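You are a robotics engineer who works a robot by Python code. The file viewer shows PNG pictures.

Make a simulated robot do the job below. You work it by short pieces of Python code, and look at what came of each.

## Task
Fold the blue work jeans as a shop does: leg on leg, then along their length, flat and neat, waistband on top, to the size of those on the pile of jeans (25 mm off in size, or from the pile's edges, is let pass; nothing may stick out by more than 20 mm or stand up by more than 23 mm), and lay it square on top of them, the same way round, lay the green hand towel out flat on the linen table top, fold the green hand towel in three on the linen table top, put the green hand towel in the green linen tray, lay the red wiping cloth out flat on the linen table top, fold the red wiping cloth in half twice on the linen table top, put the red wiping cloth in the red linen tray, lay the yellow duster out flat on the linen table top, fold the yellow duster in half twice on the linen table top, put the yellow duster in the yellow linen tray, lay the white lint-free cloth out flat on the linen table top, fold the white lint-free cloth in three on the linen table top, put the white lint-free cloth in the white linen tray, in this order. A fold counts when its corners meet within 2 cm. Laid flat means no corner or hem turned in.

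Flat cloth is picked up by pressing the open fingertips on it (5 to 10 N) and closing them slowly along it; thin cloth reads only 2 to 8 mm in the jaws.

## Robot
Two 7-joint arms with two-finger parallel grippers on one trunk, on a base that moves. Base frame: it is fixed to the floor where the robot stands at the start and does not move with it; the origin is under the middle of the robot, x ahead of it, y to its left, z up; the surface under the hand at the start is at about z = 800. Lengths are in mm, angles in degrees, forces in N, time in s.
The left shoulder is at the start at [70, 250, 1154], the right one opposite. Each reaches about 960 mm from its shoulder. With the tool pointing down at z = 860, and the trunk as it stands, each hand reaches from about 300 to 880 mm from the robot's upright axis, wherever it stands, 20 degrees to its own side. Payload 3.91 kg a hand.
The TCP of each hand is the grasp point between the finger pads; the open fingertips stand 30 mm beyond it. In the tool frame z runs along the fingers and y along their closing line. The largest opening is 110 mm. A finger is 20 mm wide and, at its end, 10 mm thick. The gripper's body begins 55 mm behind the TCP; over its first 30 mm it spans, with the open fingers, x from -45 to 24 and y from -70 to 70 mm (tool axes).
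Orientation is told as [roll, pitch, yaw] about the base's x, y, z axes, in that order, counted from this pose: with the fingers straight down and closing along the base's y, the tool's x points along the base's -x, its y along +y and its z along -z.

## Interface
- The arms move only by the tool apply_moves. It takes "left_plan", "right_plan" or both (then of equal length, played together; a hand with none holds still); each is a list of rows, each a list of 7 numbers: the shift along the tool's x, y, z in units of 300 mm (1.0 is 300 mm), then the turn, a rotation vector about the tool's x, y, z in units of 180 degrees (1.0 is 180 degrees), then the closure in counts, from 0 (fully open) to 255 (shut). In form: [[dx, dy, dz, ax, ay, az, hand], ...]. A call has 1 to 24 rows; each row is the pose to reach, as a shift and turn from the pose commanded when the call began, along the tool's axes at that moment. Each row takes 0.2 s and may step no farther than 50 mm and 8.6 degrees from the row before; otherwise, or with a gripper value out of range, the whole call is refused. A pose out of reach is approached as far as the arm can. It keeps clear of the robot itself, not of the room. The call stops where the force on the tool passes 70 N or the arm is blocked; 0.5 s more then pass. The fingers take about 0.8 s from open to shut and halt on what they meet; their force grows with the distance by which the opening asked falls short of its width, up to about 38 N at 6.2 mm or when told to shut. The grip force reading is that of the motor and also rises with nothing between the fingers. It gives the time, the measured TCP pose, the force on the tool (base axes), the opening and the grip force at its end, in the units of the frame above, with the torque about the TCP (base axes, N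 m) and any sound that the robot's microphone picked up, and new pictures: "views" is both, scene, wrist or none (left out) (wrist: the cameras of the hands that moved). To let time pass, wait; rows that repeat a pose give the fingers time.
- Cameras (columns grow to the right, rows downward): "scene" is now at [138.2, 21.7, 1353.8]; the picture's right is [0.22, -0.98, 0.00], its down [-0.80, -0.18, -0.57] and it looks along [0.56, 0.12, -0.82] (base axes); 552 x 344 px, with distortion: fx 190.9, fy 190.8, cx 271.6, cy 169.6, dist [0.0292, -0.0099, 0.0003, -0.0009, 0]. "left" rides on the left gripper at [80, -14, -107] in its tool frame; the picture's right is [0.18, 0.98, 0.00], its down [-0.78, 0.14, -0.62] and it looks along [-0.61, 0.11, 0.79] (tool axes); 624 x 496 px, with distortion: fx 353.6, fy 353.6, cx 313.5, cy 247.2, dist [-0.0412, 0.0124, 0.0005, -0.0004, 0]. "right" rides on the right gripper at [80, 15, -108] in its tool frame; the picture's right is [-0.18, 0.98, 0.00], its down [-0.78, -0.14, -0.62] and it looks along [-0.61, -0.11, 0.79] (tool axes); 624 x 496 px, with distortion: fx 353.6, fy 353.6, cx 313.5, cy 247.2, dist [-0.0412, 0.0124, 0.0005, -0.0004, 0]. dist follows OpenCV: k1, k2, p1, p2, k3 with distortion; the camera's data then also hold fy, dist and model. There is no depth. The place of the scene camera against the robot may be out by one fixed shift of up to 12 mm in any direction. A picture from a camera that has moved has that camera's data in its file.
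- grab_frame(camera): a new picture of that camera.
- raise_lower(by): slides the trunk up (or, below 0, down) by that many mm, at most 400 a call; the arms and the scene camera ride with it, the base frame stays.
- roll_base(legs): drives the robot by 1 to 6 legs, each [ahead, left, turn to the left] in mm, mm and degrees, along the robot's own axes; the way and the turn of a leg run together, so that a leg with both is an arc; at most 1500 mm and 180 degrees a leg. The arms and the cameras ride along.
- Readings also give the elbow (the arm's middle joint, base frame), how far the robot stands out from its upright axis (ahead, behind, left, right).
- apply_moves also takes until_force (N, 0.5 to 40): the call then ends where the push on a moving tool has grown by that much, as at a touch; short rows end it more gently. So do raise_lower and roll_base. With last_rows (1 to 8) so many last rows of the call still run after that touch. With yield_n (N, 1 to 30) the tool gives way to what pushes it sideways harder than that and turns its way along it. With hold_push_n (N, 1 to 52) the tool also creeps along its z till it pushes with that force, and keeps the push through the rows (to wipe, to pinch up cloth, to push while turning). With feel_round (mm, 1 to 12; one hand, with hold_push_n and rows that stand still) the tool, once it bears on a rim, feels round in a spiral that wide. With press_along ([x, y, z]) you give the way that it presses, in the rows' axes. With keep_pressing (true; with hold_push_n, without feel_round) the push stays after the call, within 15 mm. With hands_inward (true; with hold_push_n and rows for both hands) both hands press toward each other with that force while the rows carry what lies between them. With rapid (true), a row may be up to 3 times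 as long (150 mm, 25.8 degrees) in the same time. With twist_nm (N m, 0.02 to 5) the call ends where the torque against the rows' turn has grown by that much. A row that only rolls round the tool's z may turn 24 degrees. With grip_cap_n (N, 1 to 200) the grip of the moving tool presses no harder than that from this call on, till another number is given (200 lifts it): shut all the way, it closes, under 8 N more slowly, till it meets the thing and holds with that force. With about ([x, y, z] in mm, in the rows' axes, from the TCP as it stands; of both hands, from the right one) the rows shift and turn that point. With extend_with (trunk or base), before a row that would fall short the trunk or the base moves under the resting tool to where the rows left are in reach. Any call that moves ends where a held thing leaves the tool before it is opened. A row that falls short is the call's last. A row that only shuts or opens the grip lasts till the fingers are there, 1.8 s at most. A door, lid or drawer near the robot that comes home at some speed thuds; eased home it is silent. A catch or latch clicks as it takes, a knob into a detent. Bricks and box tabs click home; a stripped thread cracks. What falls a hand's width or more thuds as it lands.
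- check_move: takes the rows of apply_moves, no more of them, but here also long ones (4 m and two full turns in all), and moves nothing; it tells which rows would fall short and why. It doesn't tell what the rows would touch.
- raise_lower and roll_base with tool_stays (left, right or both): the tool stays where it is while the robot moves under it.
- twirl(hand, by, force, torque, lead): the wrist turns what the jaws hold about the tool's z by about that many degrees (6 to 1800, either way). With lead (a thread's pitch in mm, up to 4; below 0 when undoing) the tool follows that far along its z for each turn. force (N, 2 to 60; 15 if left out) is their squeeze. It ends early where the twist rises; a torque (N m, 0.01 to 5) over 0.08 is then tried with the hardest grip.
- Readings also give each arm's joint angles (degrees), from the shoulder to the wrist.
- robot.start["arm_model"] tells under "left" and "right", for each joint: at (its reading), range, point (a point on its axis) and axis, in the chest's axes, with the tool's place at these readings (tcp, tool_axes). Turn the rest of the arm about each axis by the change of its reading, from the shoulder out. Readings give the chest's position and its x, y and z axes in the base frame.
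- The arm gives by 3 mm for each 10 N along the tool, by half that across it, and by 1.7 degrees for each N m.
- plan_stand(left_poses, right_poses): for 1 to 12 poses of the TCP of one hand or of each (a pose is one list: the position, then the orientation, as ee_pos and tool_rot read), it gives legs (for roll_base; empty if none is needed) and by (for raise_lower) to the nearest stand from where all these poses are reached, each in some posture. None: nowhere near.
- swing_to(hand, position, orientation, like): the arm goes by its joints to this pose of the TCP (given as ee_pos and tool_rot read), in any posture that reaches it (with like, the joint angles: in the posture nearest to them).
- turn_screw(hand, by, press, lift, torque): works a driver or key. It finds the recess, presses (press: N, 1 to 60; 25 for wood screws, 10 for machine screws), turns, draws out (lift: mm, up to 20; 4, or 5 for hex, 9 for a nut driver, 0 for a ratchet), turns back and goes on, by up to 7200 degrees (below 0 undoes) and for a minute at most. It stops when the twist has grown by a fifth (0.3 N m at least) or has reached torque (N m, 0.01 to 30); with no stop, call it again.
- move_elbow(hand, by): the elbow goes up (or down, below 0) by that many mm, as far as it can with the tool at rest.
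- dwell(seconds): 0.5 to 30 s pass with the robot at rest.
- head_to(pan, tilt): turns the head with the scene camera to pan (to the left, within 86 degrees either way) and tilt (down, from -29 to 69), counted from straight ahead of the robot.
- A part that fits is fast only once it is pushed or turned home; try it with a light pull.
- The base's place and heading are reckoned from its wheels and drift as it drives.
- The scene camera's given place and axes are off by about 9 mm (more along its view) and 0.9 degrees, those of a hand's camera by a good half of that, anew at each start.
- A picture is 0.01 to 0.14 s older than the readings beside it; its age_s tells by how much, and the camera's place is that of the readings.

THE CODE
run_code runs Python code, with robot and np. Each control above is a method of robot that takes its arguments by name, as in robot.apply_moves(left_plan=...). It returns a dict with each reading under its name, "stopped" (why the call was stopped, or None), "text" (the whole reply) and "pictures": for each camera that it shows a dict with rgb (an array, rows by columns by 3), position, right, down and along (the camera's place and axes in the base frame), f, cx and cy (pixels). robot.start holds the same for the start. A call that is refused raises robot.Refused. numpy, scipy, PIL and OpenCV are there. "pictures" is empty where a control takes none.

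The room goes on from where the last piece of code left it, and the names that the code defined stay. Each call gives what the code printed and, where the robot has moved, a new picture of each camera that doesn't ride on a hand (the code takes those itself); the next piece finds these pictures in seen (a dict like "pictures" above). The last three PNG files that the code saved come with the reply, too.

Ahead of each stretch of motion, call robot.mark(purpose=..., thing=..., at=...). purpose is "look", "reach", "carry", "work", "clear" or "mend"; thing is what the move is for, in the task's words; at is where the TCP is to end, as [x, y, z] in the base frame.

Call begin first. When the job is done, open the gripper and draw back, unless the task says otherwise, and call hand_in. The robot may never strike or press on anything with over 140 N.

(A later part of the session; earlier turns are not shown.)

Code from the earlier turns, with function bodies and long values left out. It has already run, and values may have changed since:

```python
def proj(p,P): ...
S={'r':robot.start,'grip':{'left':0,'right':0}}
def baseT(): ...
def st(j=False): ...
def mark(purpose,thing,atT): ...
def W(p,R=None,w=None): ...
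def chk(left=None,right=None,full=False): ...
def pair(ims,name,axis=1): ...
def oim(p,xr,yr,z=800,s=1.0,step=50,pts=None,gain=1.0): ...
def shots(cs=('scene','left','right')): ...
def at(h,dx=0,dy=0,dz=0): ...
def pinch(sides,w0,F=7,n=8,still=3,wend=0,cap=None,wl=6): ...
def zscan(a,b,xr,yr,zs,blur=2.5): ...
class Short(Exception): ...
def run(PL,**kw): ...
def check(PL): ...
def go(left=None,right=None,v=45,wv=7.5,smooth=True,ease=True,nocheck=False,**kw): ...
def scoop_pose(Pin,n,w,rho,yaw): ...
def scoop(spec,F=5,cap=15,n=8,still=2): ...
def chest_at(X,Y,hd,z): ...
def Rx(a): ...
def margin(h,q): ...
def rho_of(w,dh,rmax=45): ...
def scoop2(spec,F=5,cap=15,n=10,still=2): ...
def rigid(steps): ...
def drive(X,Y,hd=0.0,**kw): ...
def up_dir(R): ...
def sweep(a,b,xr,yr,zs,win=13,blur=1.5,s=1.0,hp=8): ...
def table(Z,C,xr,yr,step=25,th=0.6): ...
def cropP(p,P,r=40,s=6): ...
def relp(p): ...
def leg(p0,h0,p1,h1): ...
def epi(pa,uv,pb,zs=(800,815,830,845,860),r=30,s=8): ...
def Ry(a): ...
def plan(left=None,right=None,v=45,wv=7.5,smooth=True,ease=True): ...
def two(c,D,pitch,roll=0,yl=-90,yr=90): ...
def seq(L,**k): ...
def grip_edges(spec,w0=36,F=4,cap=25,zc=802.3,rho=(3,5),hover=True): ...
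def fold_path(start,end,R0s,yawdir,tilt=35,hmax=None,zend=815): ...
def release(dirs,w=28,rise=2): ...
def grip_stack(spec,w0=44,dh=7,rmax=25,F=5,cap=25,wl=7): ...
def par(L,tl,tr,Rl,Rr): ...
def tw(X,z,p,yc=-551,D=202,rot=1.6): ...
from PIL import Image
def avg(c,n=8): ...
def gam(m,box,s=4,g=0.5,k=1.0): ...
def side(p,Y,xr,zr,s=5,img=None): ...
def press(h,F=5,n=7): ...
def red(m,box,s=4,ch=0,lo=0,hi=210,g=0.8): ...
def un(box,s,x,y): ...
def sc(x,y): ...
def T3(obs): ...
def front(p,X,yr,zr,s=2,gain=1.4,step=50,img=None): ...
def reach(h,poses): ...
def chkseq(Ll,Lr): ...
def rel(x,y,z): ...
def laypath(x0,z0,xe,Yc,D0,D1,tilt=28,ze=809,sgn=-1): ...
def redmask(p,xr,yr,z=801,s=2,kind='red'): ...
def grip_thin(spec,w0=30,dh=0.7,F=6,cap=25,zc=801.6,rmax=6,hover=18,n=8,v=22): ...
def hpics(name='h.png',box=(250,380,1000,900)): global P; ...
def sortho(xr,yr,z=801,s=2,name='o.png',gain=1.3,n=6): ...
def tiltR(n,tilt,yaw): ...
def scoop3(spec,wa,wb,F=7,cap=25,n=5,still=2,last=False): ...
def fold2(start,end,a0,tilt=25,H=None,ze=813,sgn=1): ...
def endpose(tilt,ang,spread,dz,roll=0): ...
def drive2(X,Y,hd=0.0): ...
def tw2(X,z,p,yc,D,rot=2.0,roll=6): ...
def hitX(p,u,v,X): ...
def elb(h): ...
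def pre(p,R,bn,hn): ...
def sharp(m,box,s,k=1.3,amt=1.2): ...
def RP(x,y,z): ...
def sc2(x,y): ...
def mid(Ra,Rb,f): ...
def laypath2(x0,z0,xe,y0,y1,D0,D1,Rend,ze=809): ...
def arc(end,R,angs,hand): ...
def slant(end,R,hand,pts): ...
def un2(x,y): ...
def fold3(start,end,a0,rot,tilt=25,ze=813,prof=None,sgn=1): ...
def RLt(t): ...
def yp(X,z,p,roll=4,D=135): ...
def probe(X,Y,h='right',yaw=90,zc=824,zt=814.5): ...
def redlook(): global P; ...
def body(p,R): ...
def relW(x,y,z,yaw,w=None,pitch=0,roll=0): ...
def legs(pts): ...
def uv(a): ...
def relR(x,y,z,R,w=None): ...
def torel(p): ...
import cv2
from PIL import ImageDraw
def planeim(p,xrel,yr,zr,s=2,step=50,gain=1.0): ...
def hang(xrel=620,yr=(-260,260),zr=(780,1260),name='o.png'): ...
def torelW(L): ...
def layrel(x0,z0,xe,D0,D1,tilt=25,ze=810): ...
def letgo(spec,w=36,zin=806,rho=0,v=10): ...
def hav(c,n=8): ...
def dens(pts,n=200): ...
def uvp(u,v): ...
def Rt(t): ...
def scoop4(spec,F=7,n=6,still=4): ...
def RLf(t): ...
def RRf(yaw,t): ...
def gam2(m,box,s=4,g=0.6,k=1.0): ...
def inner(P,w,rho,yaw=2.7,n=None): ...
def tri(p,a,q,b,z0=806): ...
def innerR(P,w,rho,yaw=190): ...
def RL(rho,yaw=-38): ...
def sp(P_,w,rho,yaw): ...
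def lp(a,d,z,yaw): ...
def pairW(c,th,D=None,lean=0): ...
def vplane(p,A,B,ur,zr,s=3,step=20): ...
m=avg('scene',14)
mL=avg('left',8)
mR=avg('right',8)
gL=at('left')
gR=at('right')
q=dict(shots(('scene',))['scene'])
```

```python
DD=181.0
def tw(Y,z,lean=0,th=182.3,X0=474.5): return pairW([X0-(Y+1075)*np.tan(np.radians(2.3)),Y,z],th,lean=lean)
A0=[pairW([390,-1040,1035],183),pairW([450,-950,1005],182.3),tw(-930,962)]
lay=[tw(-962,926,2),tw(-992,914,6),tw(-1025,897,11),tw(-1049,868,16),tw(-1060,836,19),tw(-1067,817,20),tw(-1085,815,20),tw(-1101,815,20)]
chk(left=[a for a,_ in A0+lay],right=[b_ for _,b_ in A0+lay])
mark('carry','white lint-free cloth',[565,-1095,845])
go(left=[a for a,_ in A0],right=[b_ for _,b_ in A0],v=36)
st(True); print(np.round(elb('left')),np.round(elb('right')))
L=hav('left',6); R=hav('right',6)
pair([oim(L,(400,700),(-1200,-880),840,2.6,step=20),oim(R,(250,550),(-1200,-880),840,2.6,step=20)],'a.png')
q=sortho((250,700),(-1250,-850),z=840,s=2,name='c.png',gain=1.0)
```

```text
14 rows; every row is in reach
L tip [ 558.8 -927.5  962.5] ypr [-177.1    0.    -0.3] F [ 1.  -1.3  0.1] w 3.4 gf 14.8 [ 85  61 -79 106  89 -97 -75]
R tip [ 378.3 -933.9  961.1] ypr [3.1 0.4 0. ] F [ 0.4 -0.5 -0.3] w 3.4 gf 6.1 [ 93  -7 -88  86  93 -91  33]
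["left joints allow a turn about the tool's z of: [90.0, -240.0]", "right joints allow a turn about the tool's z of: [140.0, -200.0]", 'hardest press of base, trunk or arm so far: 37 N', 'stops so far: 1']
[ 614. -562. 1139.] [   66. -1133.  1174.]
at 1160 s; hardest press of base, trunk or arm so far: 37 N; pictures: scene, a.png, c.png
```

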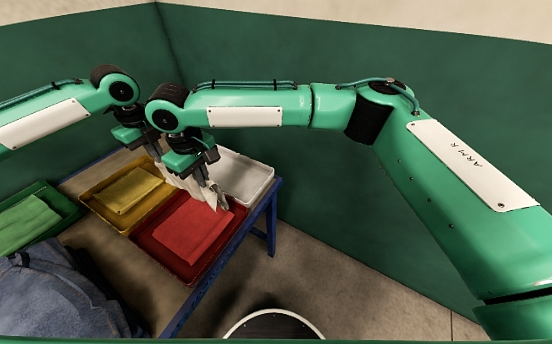

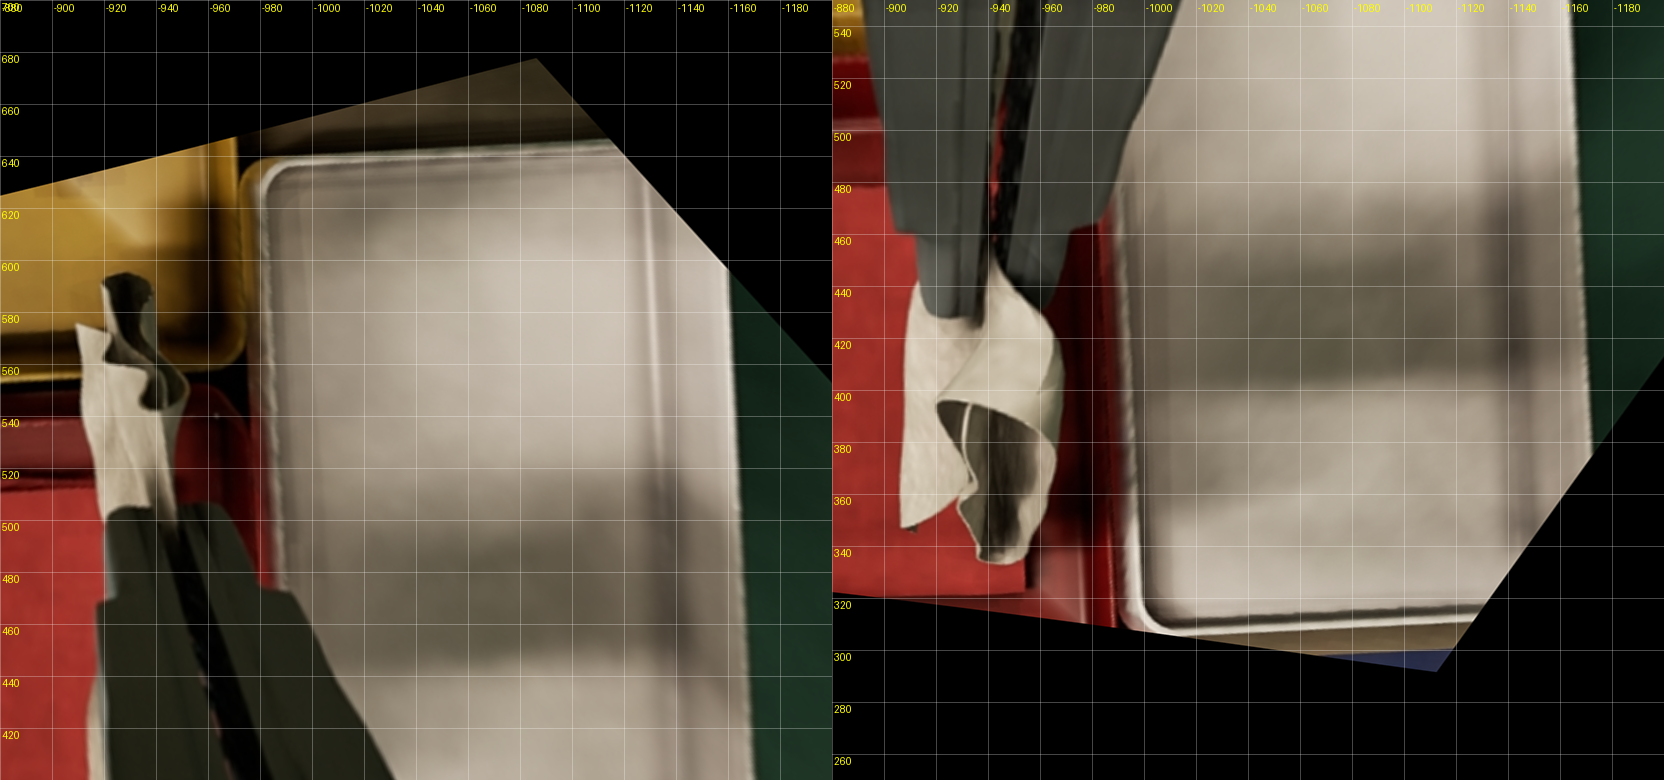

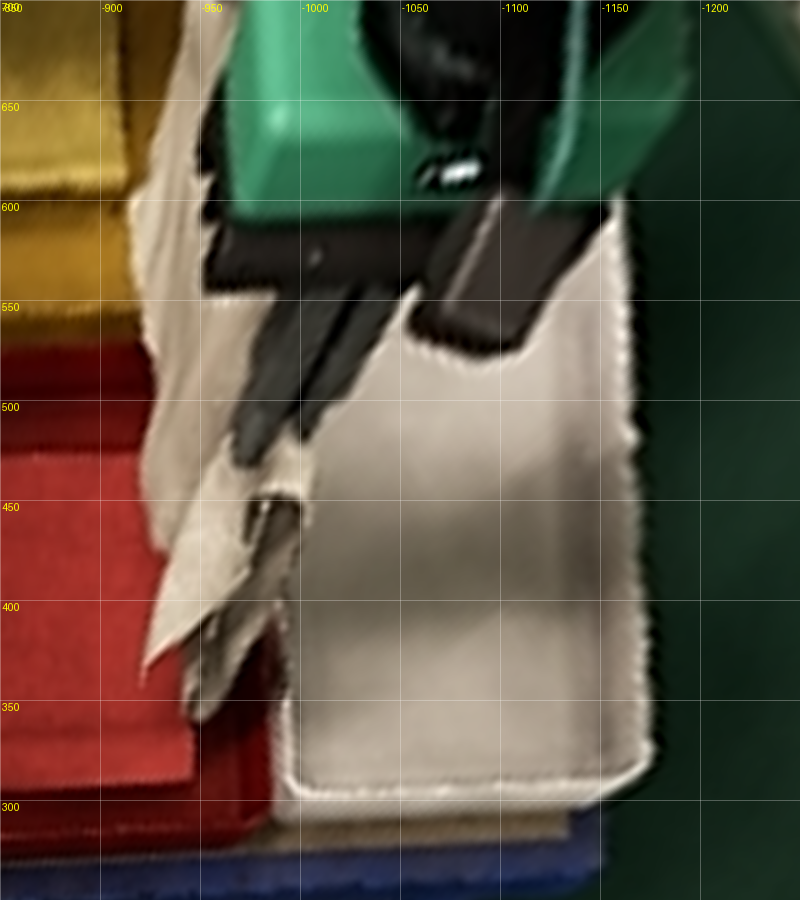

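```python
def tw(Y,z,lean=0,th=183.0,X0=479.5): return pairW([X0-(Y+1075)*np.tan(np.radians(3.0)),Y,z],th,lean=lean)
lay=[tw(-964,927,2),tw(-995,914,6),tw(-1028,897,11),tw(-1052,868,16),tw(-1063,838,19),tw(-1068,820,20)]
go(left=[a for a,_ in lay],right=[b_ for _,b_ in lay],v=18)
st(True); print(np.round(elb('left')),np.round(elb('right')))
L=hav('left',6); R=hav('right',6)
pair([gam2(L['rgb'],(60,20,480,300),2,1.1),gam2(R['rgb'],(150,0,570,280),2,1.1)],'a.png')
q=sortho((250,700),(-1250,-850),z=815,s=2,name='c.png',gain=1.0)
```

```text
L tip [  569.2 -1061.6   820.7] ypr [-176.3    0.5  -19.7] F [-0.6  0.3 -0.7] w 3.4 gf 14.8 [  78   29  -88   62   84 -101  -85]
R tip [  390.5 -1072.3   822. ] ypr [ 3.5 -0.6 19.9] F [ 1.4 -0.2 -1.2] w 3.4 gf 6.1 [ 76   0 -87  62  96 -85   0]
["left joints allow a turn about the tool's z of: [80.0, -260.0]", "right joints allow a turn about the tool's z of: [170.0, -170.0]", 'hardest press of base, trunk or arm so far: 37 N', 'stops so far: 1']
[ 554. -770. 1088.] [   20. -1158.  1060.]
at 1163 s; hardest press of base, trunk or arm so far: 37 N; pictures: scene, a.png, c.png
```

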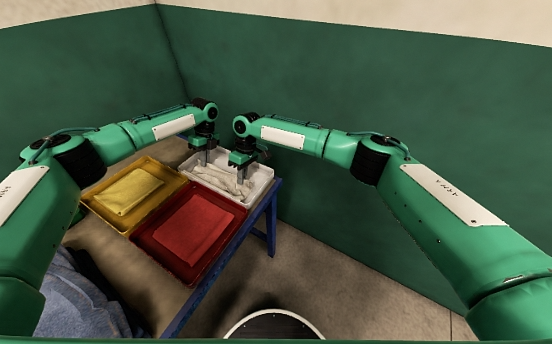

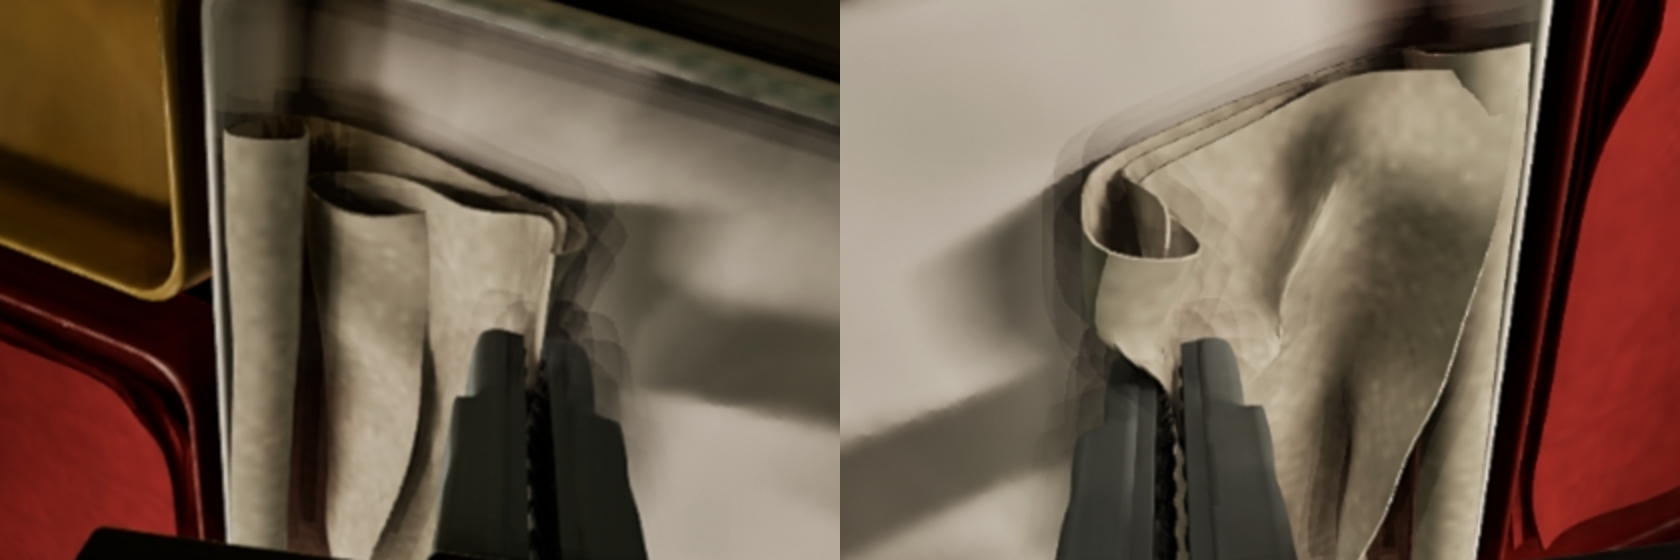

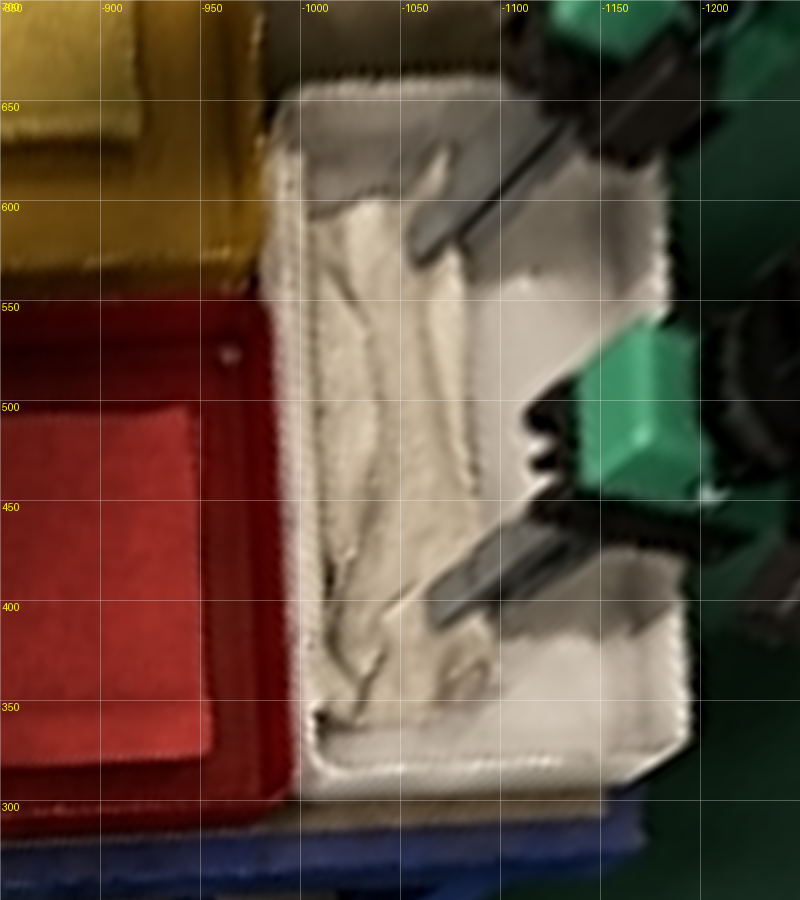

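```python
mark('mend','white lint-free cloth',[567,-1020,970])
up=[tw(-1066,850,16),tw(-1050,900,8),tw(-1026,938,4)]
go(left=[a for a,_ in up],right=[b_ for _,b_ in up],v=24)
st()
L=hav('left',6); R=hav('right',6)
pair([gam2(L['rgb'],(180,20,480,260),3,1.1),gam2(R['rgb'],(170,0,470,240),3,1.1)],'a.png')
gL=at('left'); gR=at('right')
q=dict(shots(('scene',))['scene']); q['rgb']=avg('scene',12).astype(np.uint8)
pair([vplane(q,gL.copy(),gR.copy(),(-180,180),(800,990),3),gam2(q['rgb'],(170,120,290,220),6,1.0)],'b.png')
```

```text
L tip [  569.  -1021.7   938.1] ypr [-176.3   -0.2   -3.8] F [-1.4  0.2  0.1] w 3.4 gf 14.2 
R tip [  386.7 -1029.3   937.9] ypr [ 3.4 -0.1  4.4] F [ 2.3  0.4 -0.7] w 3.4 gf 6.1 
["left joints allow a turn about the tool's z of: [90.0, -250.0]", "right joints allow a turn about the tool's z of: [150.0, -190.0]", 'hardest press of base, trunk or arm so far: 37 N', 'stops so far: 1']
at 1167 s; hardest press of base, trunk or arm so far: 37 N; pictures: scene, a.png, b.png
```

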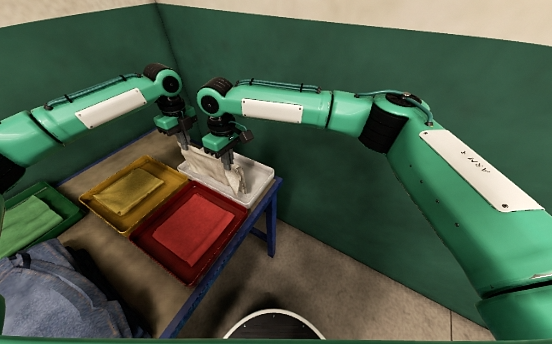

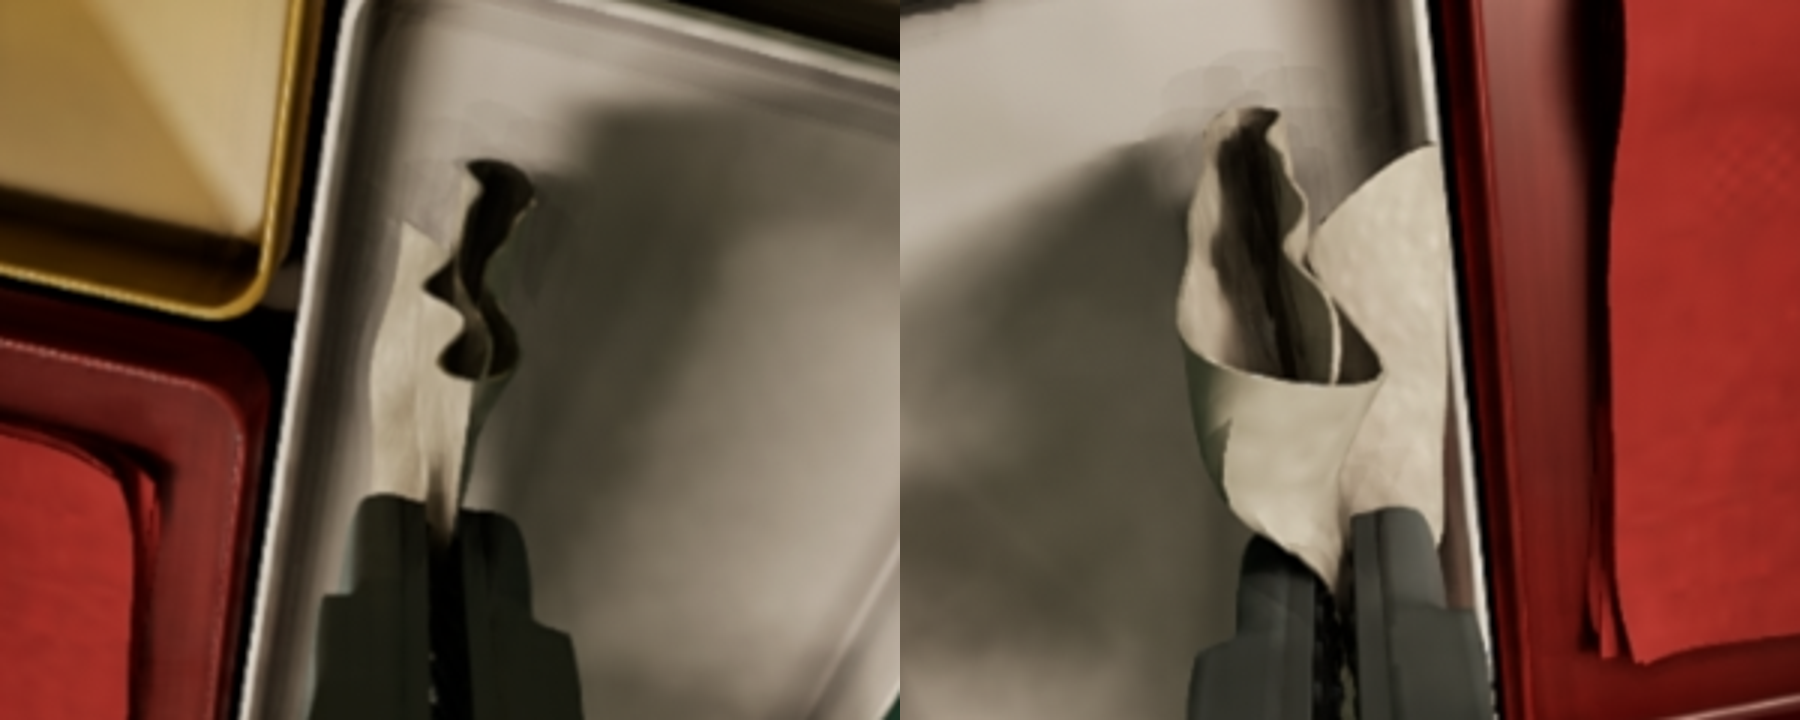

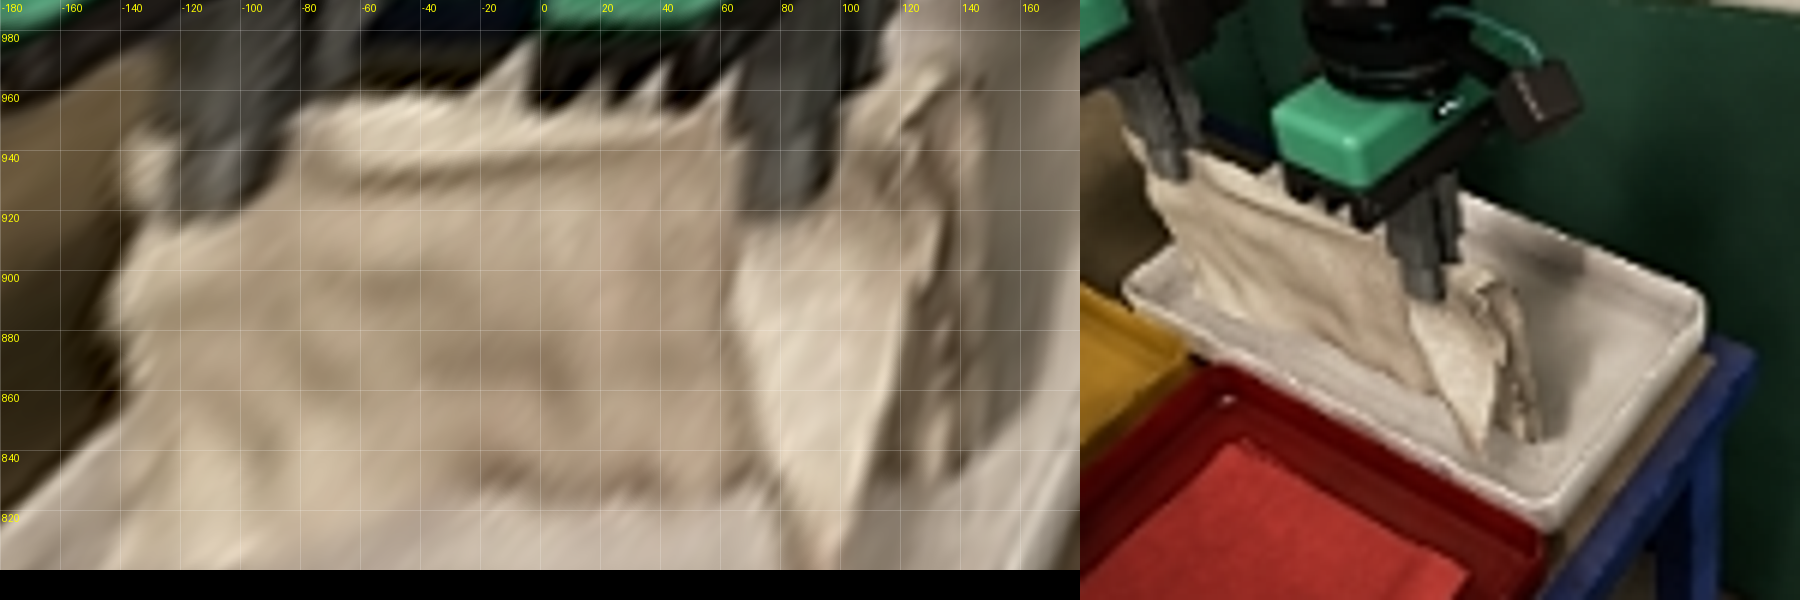

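```python
DD=180.5
mark('carry','white lint-free cloth',[572,-1130,845])
lay=[tw(-1025,916,6),tw(-1042,903,8),tw(-1062,882,12),tw(-1090,853,16)]
go(left=[a for a,_ in lay],right=[b_ for _,b_ in lay],v=14)
st()
L=hav('left',6); R=hav('right',6)
pair([gam2(L['rgb'],(130,30,430,270),3,1.1),gam2(R['rgb'],(230,0,530,240),3,1.1)],'a.png')
q=sortho((280,680),(-1220,-940),z=810,s=2.5,name='c.png',gain=0.8)
```

```text
L tip [  569.  -1085.3   852.4] ypr [-176.5    0.2  -16.2] F [ 0.5 -0.2 -0.9] w 3.4 gf 14.5 
R tip [  389.7 -1098.1   853.8] ypr [ 3.8 -0.1 15.4] F [ 0.2  0.6 -0.1] w 3.4 gf 5.7 
["left joints allow a turn about the tool's z of: [80.0, -260.0]", "right joints allow a turn about the tool's z of: [170.0, -170.0]", 'hardest press of base, trunk or arm so far: 37 N', 'stops so far: 1']
at 1170 s; hardest press of base, trunk or arm so far: 37 N; pictures: scene, a.png, c.png
```

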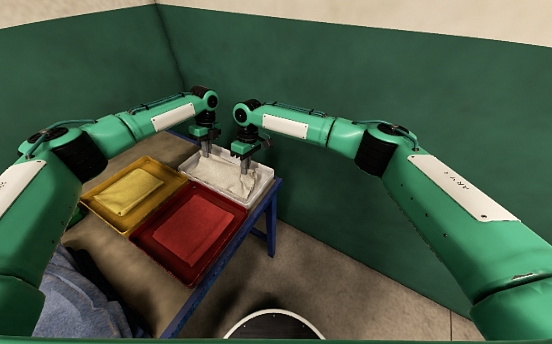

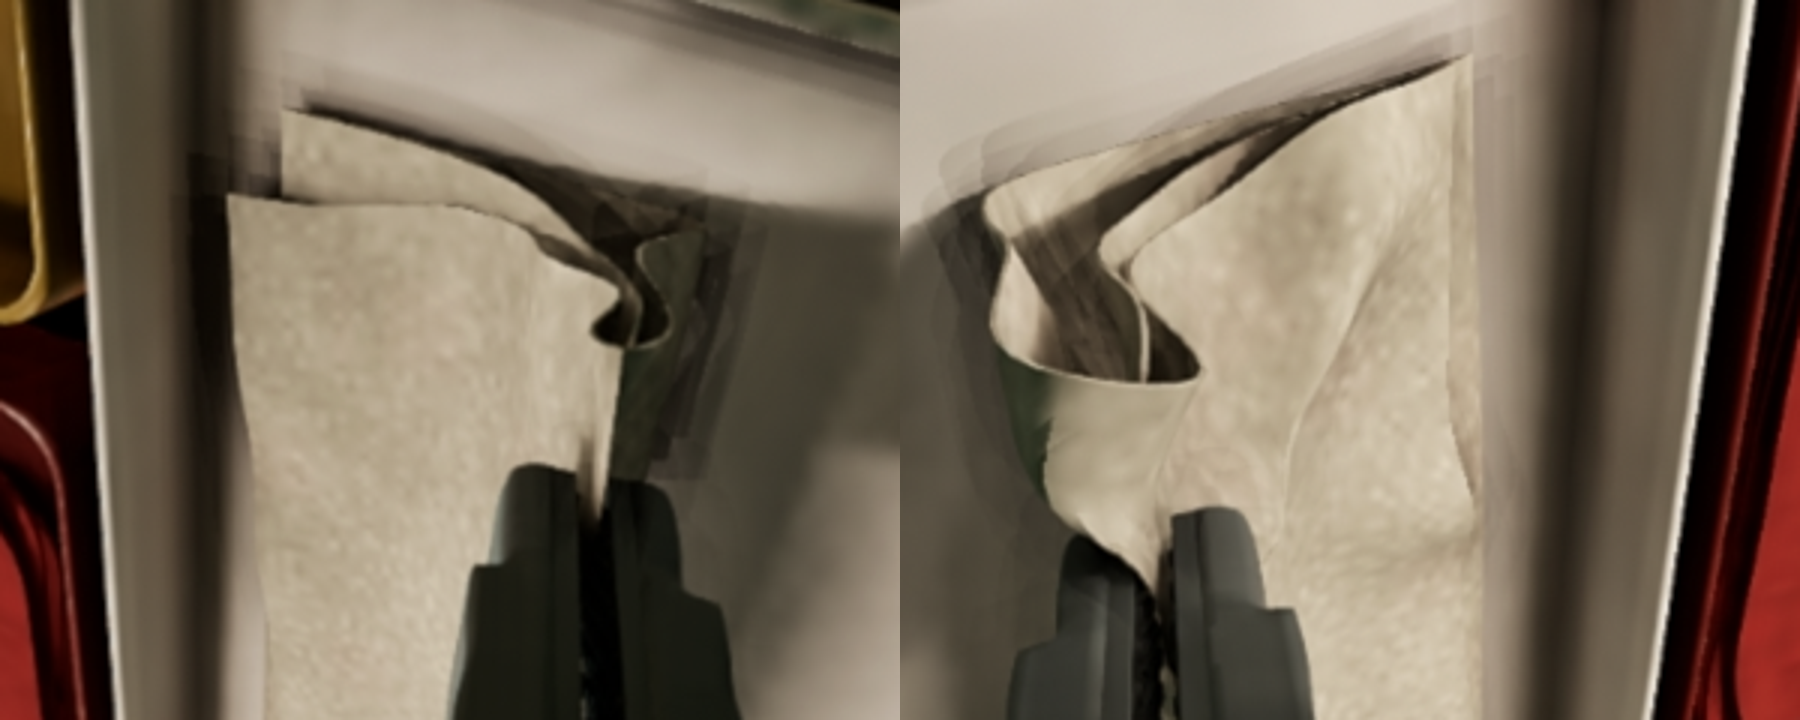

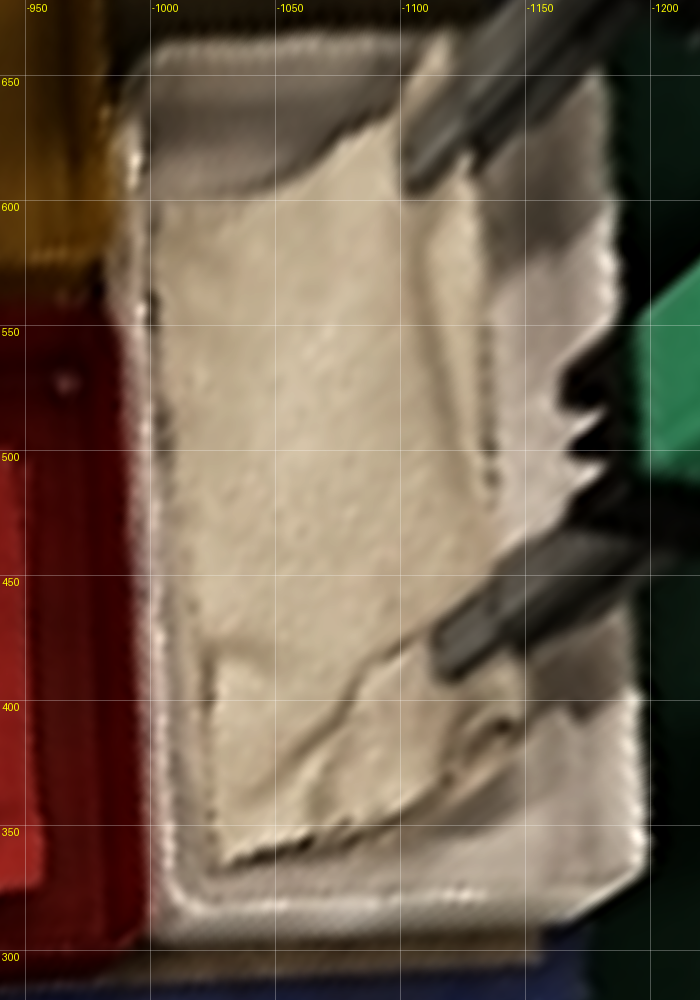

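```python
mR=avg('right',20); mL=avg('left',12)
def enh(m,box,s=8,sig=6,k=3):
    g_=m.mean(2); hp=g_-cv2.GaussianBlur(g_,(0,0),sig)
    a=np.clip(0.55*g_+40+k*hp,0,255).astype(np.uint8)
    im=Image.fromarray(a).crop(box); return im.resize((im.width*s,im.height*s),Image.BICUBIC).convert('RGB')
pair([gam2(mR,(345,5,440,120),8,1.3),enh(mR,(345,5,440,120))],'a.png')
R['rgb']=mR.astype(np.uint8); L['rgb']=mL.astype(np.uint8)
pair([oim(L,(540,650),(-1130,-980),808,6,step=10),oim(R,(320,430),(-1130,-980),808,6,step=10)],'b.png')
```

```text
at 1170 s; hardest press of base, trunk or arm so far: 37 N; pictures: a.png, b.png
```

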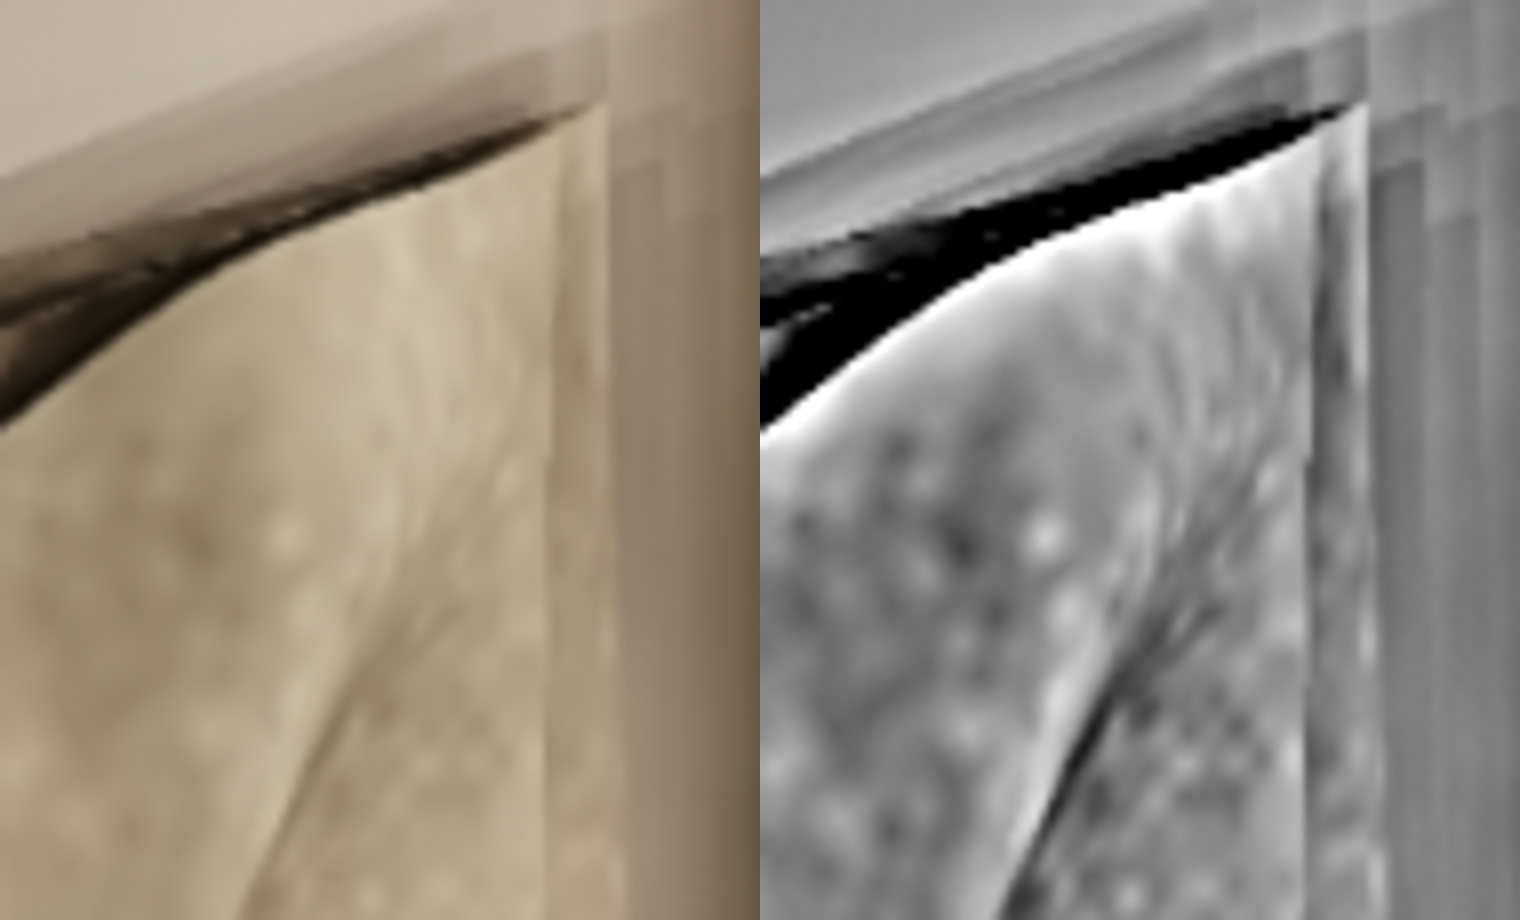

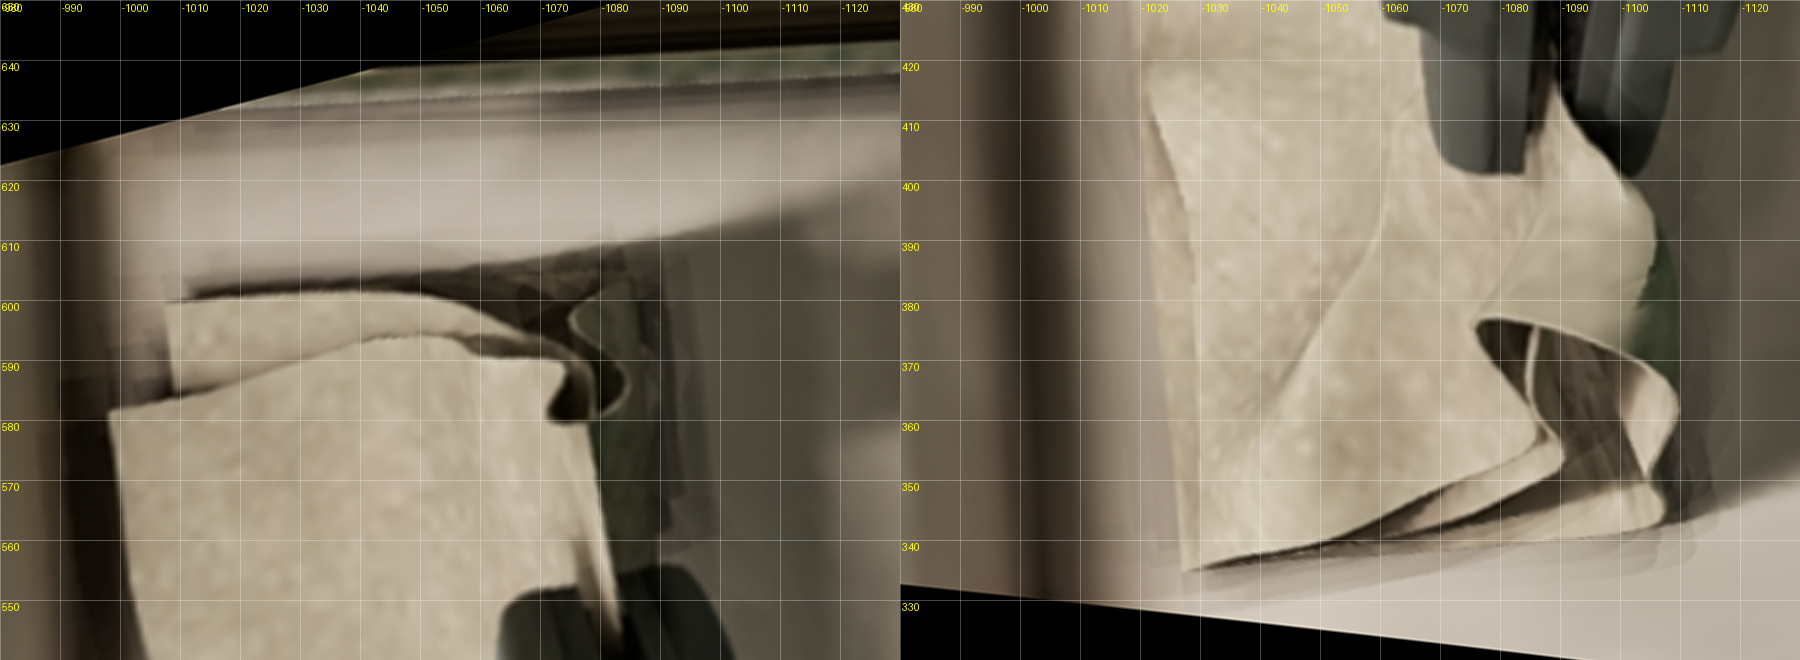

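```python
lay=[tw(-1112,831,19),tw(-1124,818,20)]
go(left=[a for a,_ in lay],right=[b_ for _,b_ in lay],v=12)
st(); print(np.round(elb('right')))
L=hav('left',8); R=hav('right',8)
pair([gam2(L['rgb'],(100,30,420,270),3,1.1),gam2(R['rgb'],(230,0,550,240),3,1.1)],'a.png')
pair([oim(L,(520,650),(-1170,-980),808,5,step=10),oim(R,(310,440),(-1180,-990),808,5,step=10)],'b.png')
q=sortho((280,680),(-1220,-940),z=810,s=2.5,name='c.png',gain=0.8)
```

```text
L tip [  573.1 -1120.4   820.3] ypr [-1.768e+02 -1.000e-01 -2.000e+01] F [-0.1  0.1  0.6] w 3.5 gf 14.4 
R tip [  390.9 -1127.4   817.5] ypr [ 3.7 -0.4 20.2] F [0.2 0.4 0.7] w 3.8 gf 6.7 
["left joints allow a turn about the tool's z of: [70.0, -270.0]", "right joints allow a turn about the tool's z of: [180.0, -160.0]", 'hardest press of base, trunk or arm so far: 37 N', 'stops so far: 1']
[   27. -1155.  1068.]
at 1172 s; hardest press of base, trunk or arm so far: 37 N; pictures: scene, a.png, b.png, c.png
```

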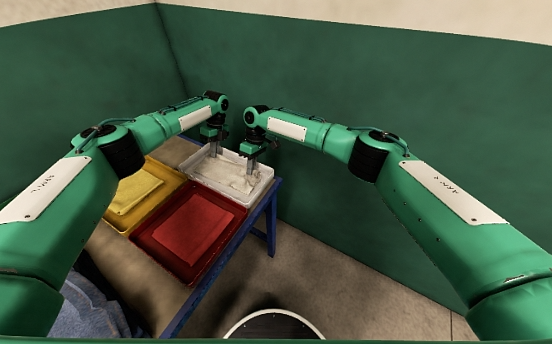

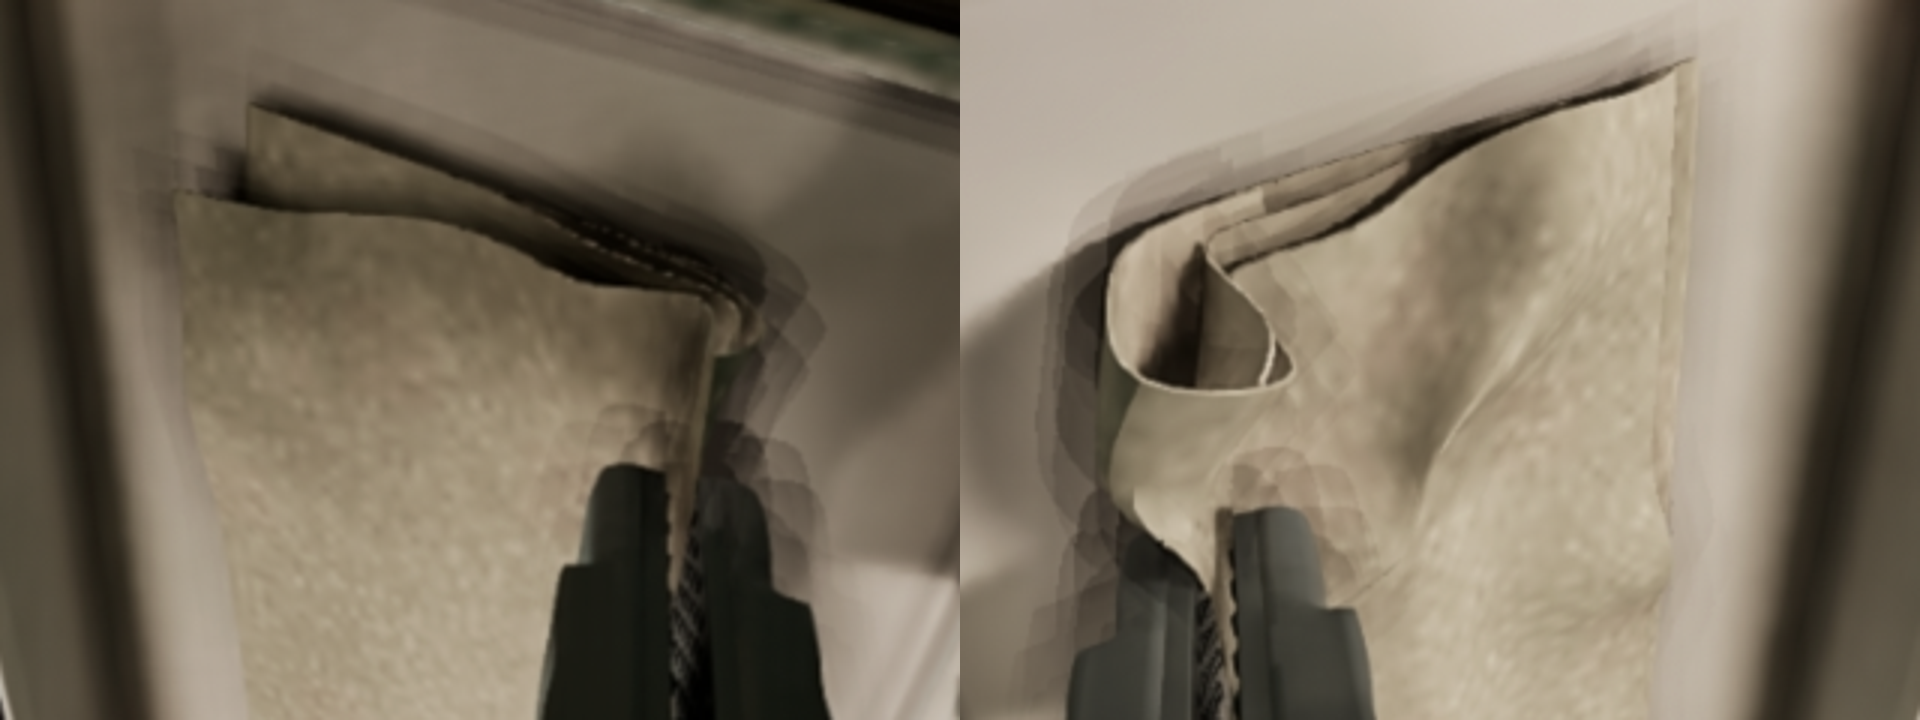

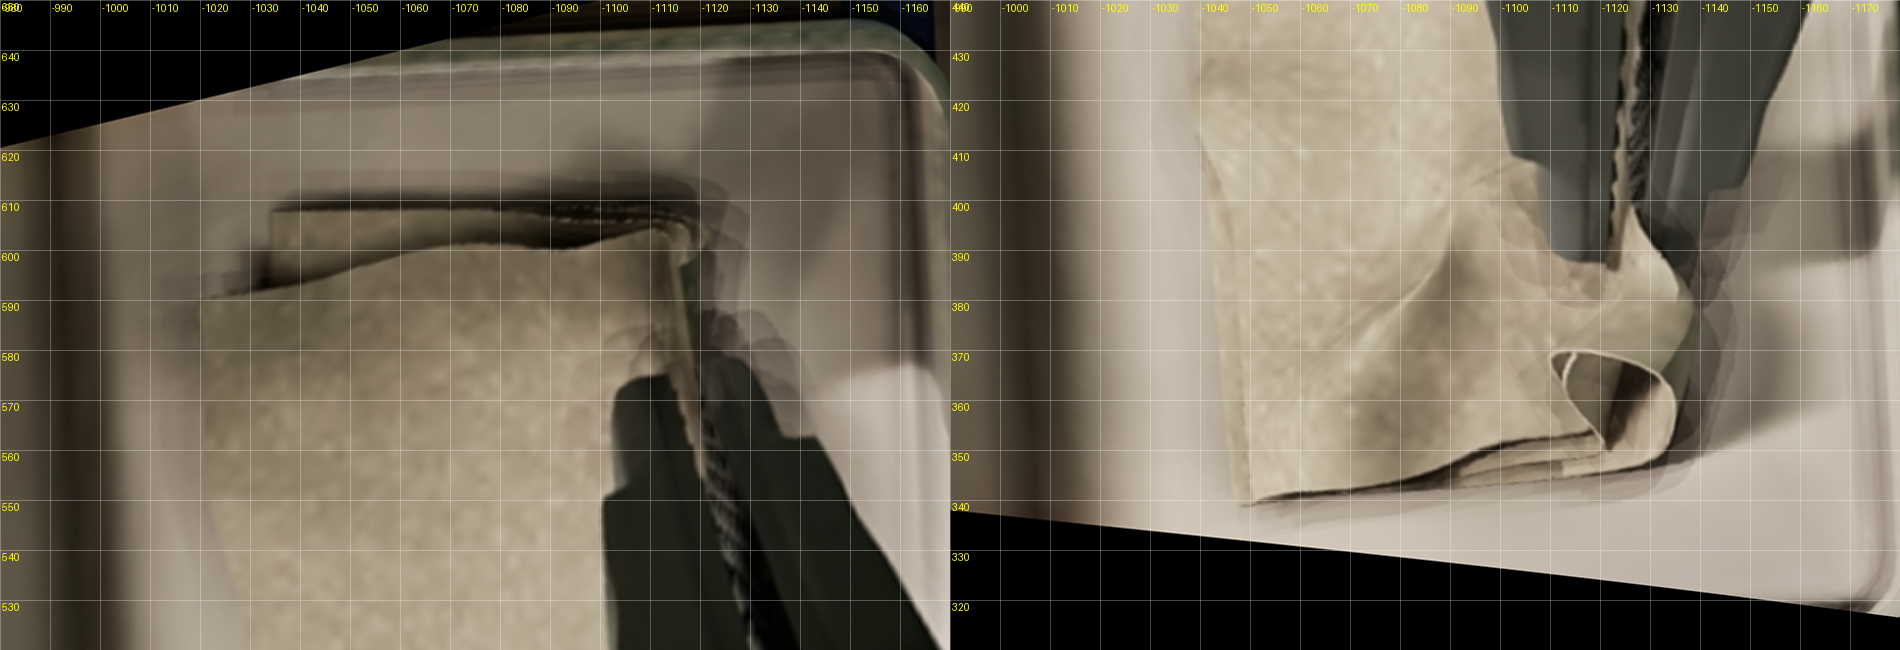

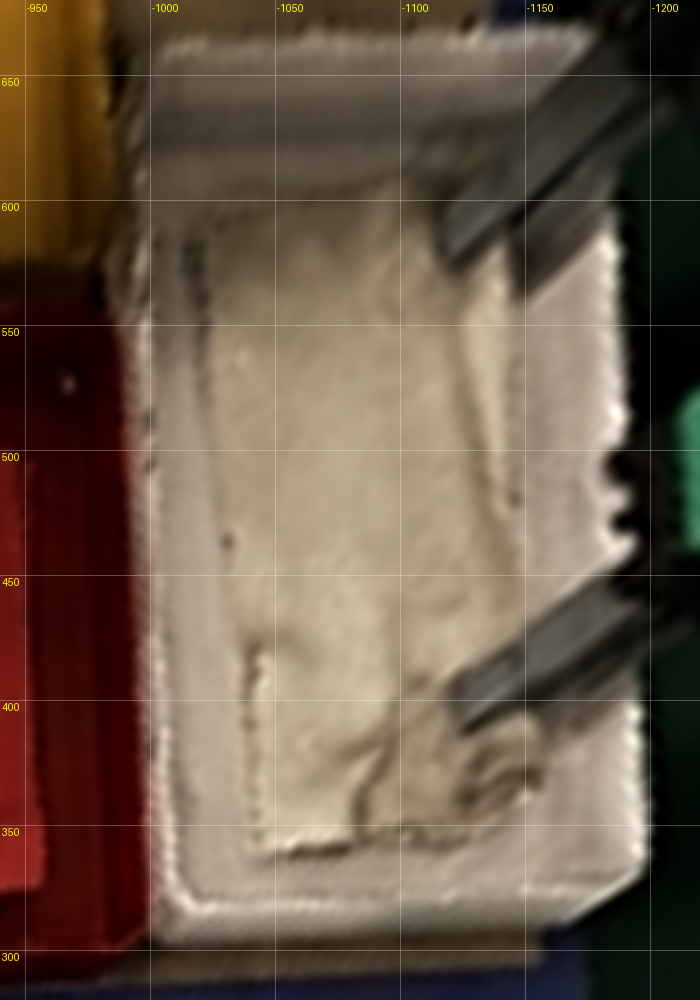

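```python
mark('clear','white lint-free cloth',[573,-1128,885])
nO=uv(273)
gL=at('left'); gR=at('right')
def op(g_,dy,z,w,rho,yaw):
    tt,RR=scoop_pose([g_[0],g_[1]+dy,z],nO,w,rho,yaw); return W(tt,RR,w)
seq=[(3,819,10,14),(4,819,20,4),(4,822,24,-2)]
go(left=[op(gL,*s_,183.6) for s_ in seq],right=[op(gR,*s_,3.6) for s_ in seq],v=8,wv=6,ease=False)
st()
L=hav('left',6); R=hav('right',6)
pair([gam2(L['rgb'],(100,30,420,270),3,1.1),gam2(R['rgb'],(230,0,550,240),3,1.1)],'a.png')
pair([oim(L,(520,650),(-1170,-980),808,5,step=10),oim(R,(310,440),(-1180,-990),808,5,step=10)],'b.png')
```

```text
L tip [  571.3 -1127.6   821.7] ypr [-176.1    0.5    2. ] F [0.7 0.3 0.1] w 24.4 gf 0.0 
R tip [  390.9 -1136.7   822.3] ypr [ 3.2  0.1 -2.1] F [-0.1 -0.7  0.7] w 24.8 gf 0.1 
["left joints allow a turn about the tool's z of: [80.0, -260.0]", "right joints allow a turn about the tool's z of: [170.0, -170.0]", 'hardest press of base, trunk or arm so far: 37 N', 'stops so far: 1']
at 1173 s; hardest press of base, trunk or arm so far: 37 N; pictures: scene, a.png, b.png
```

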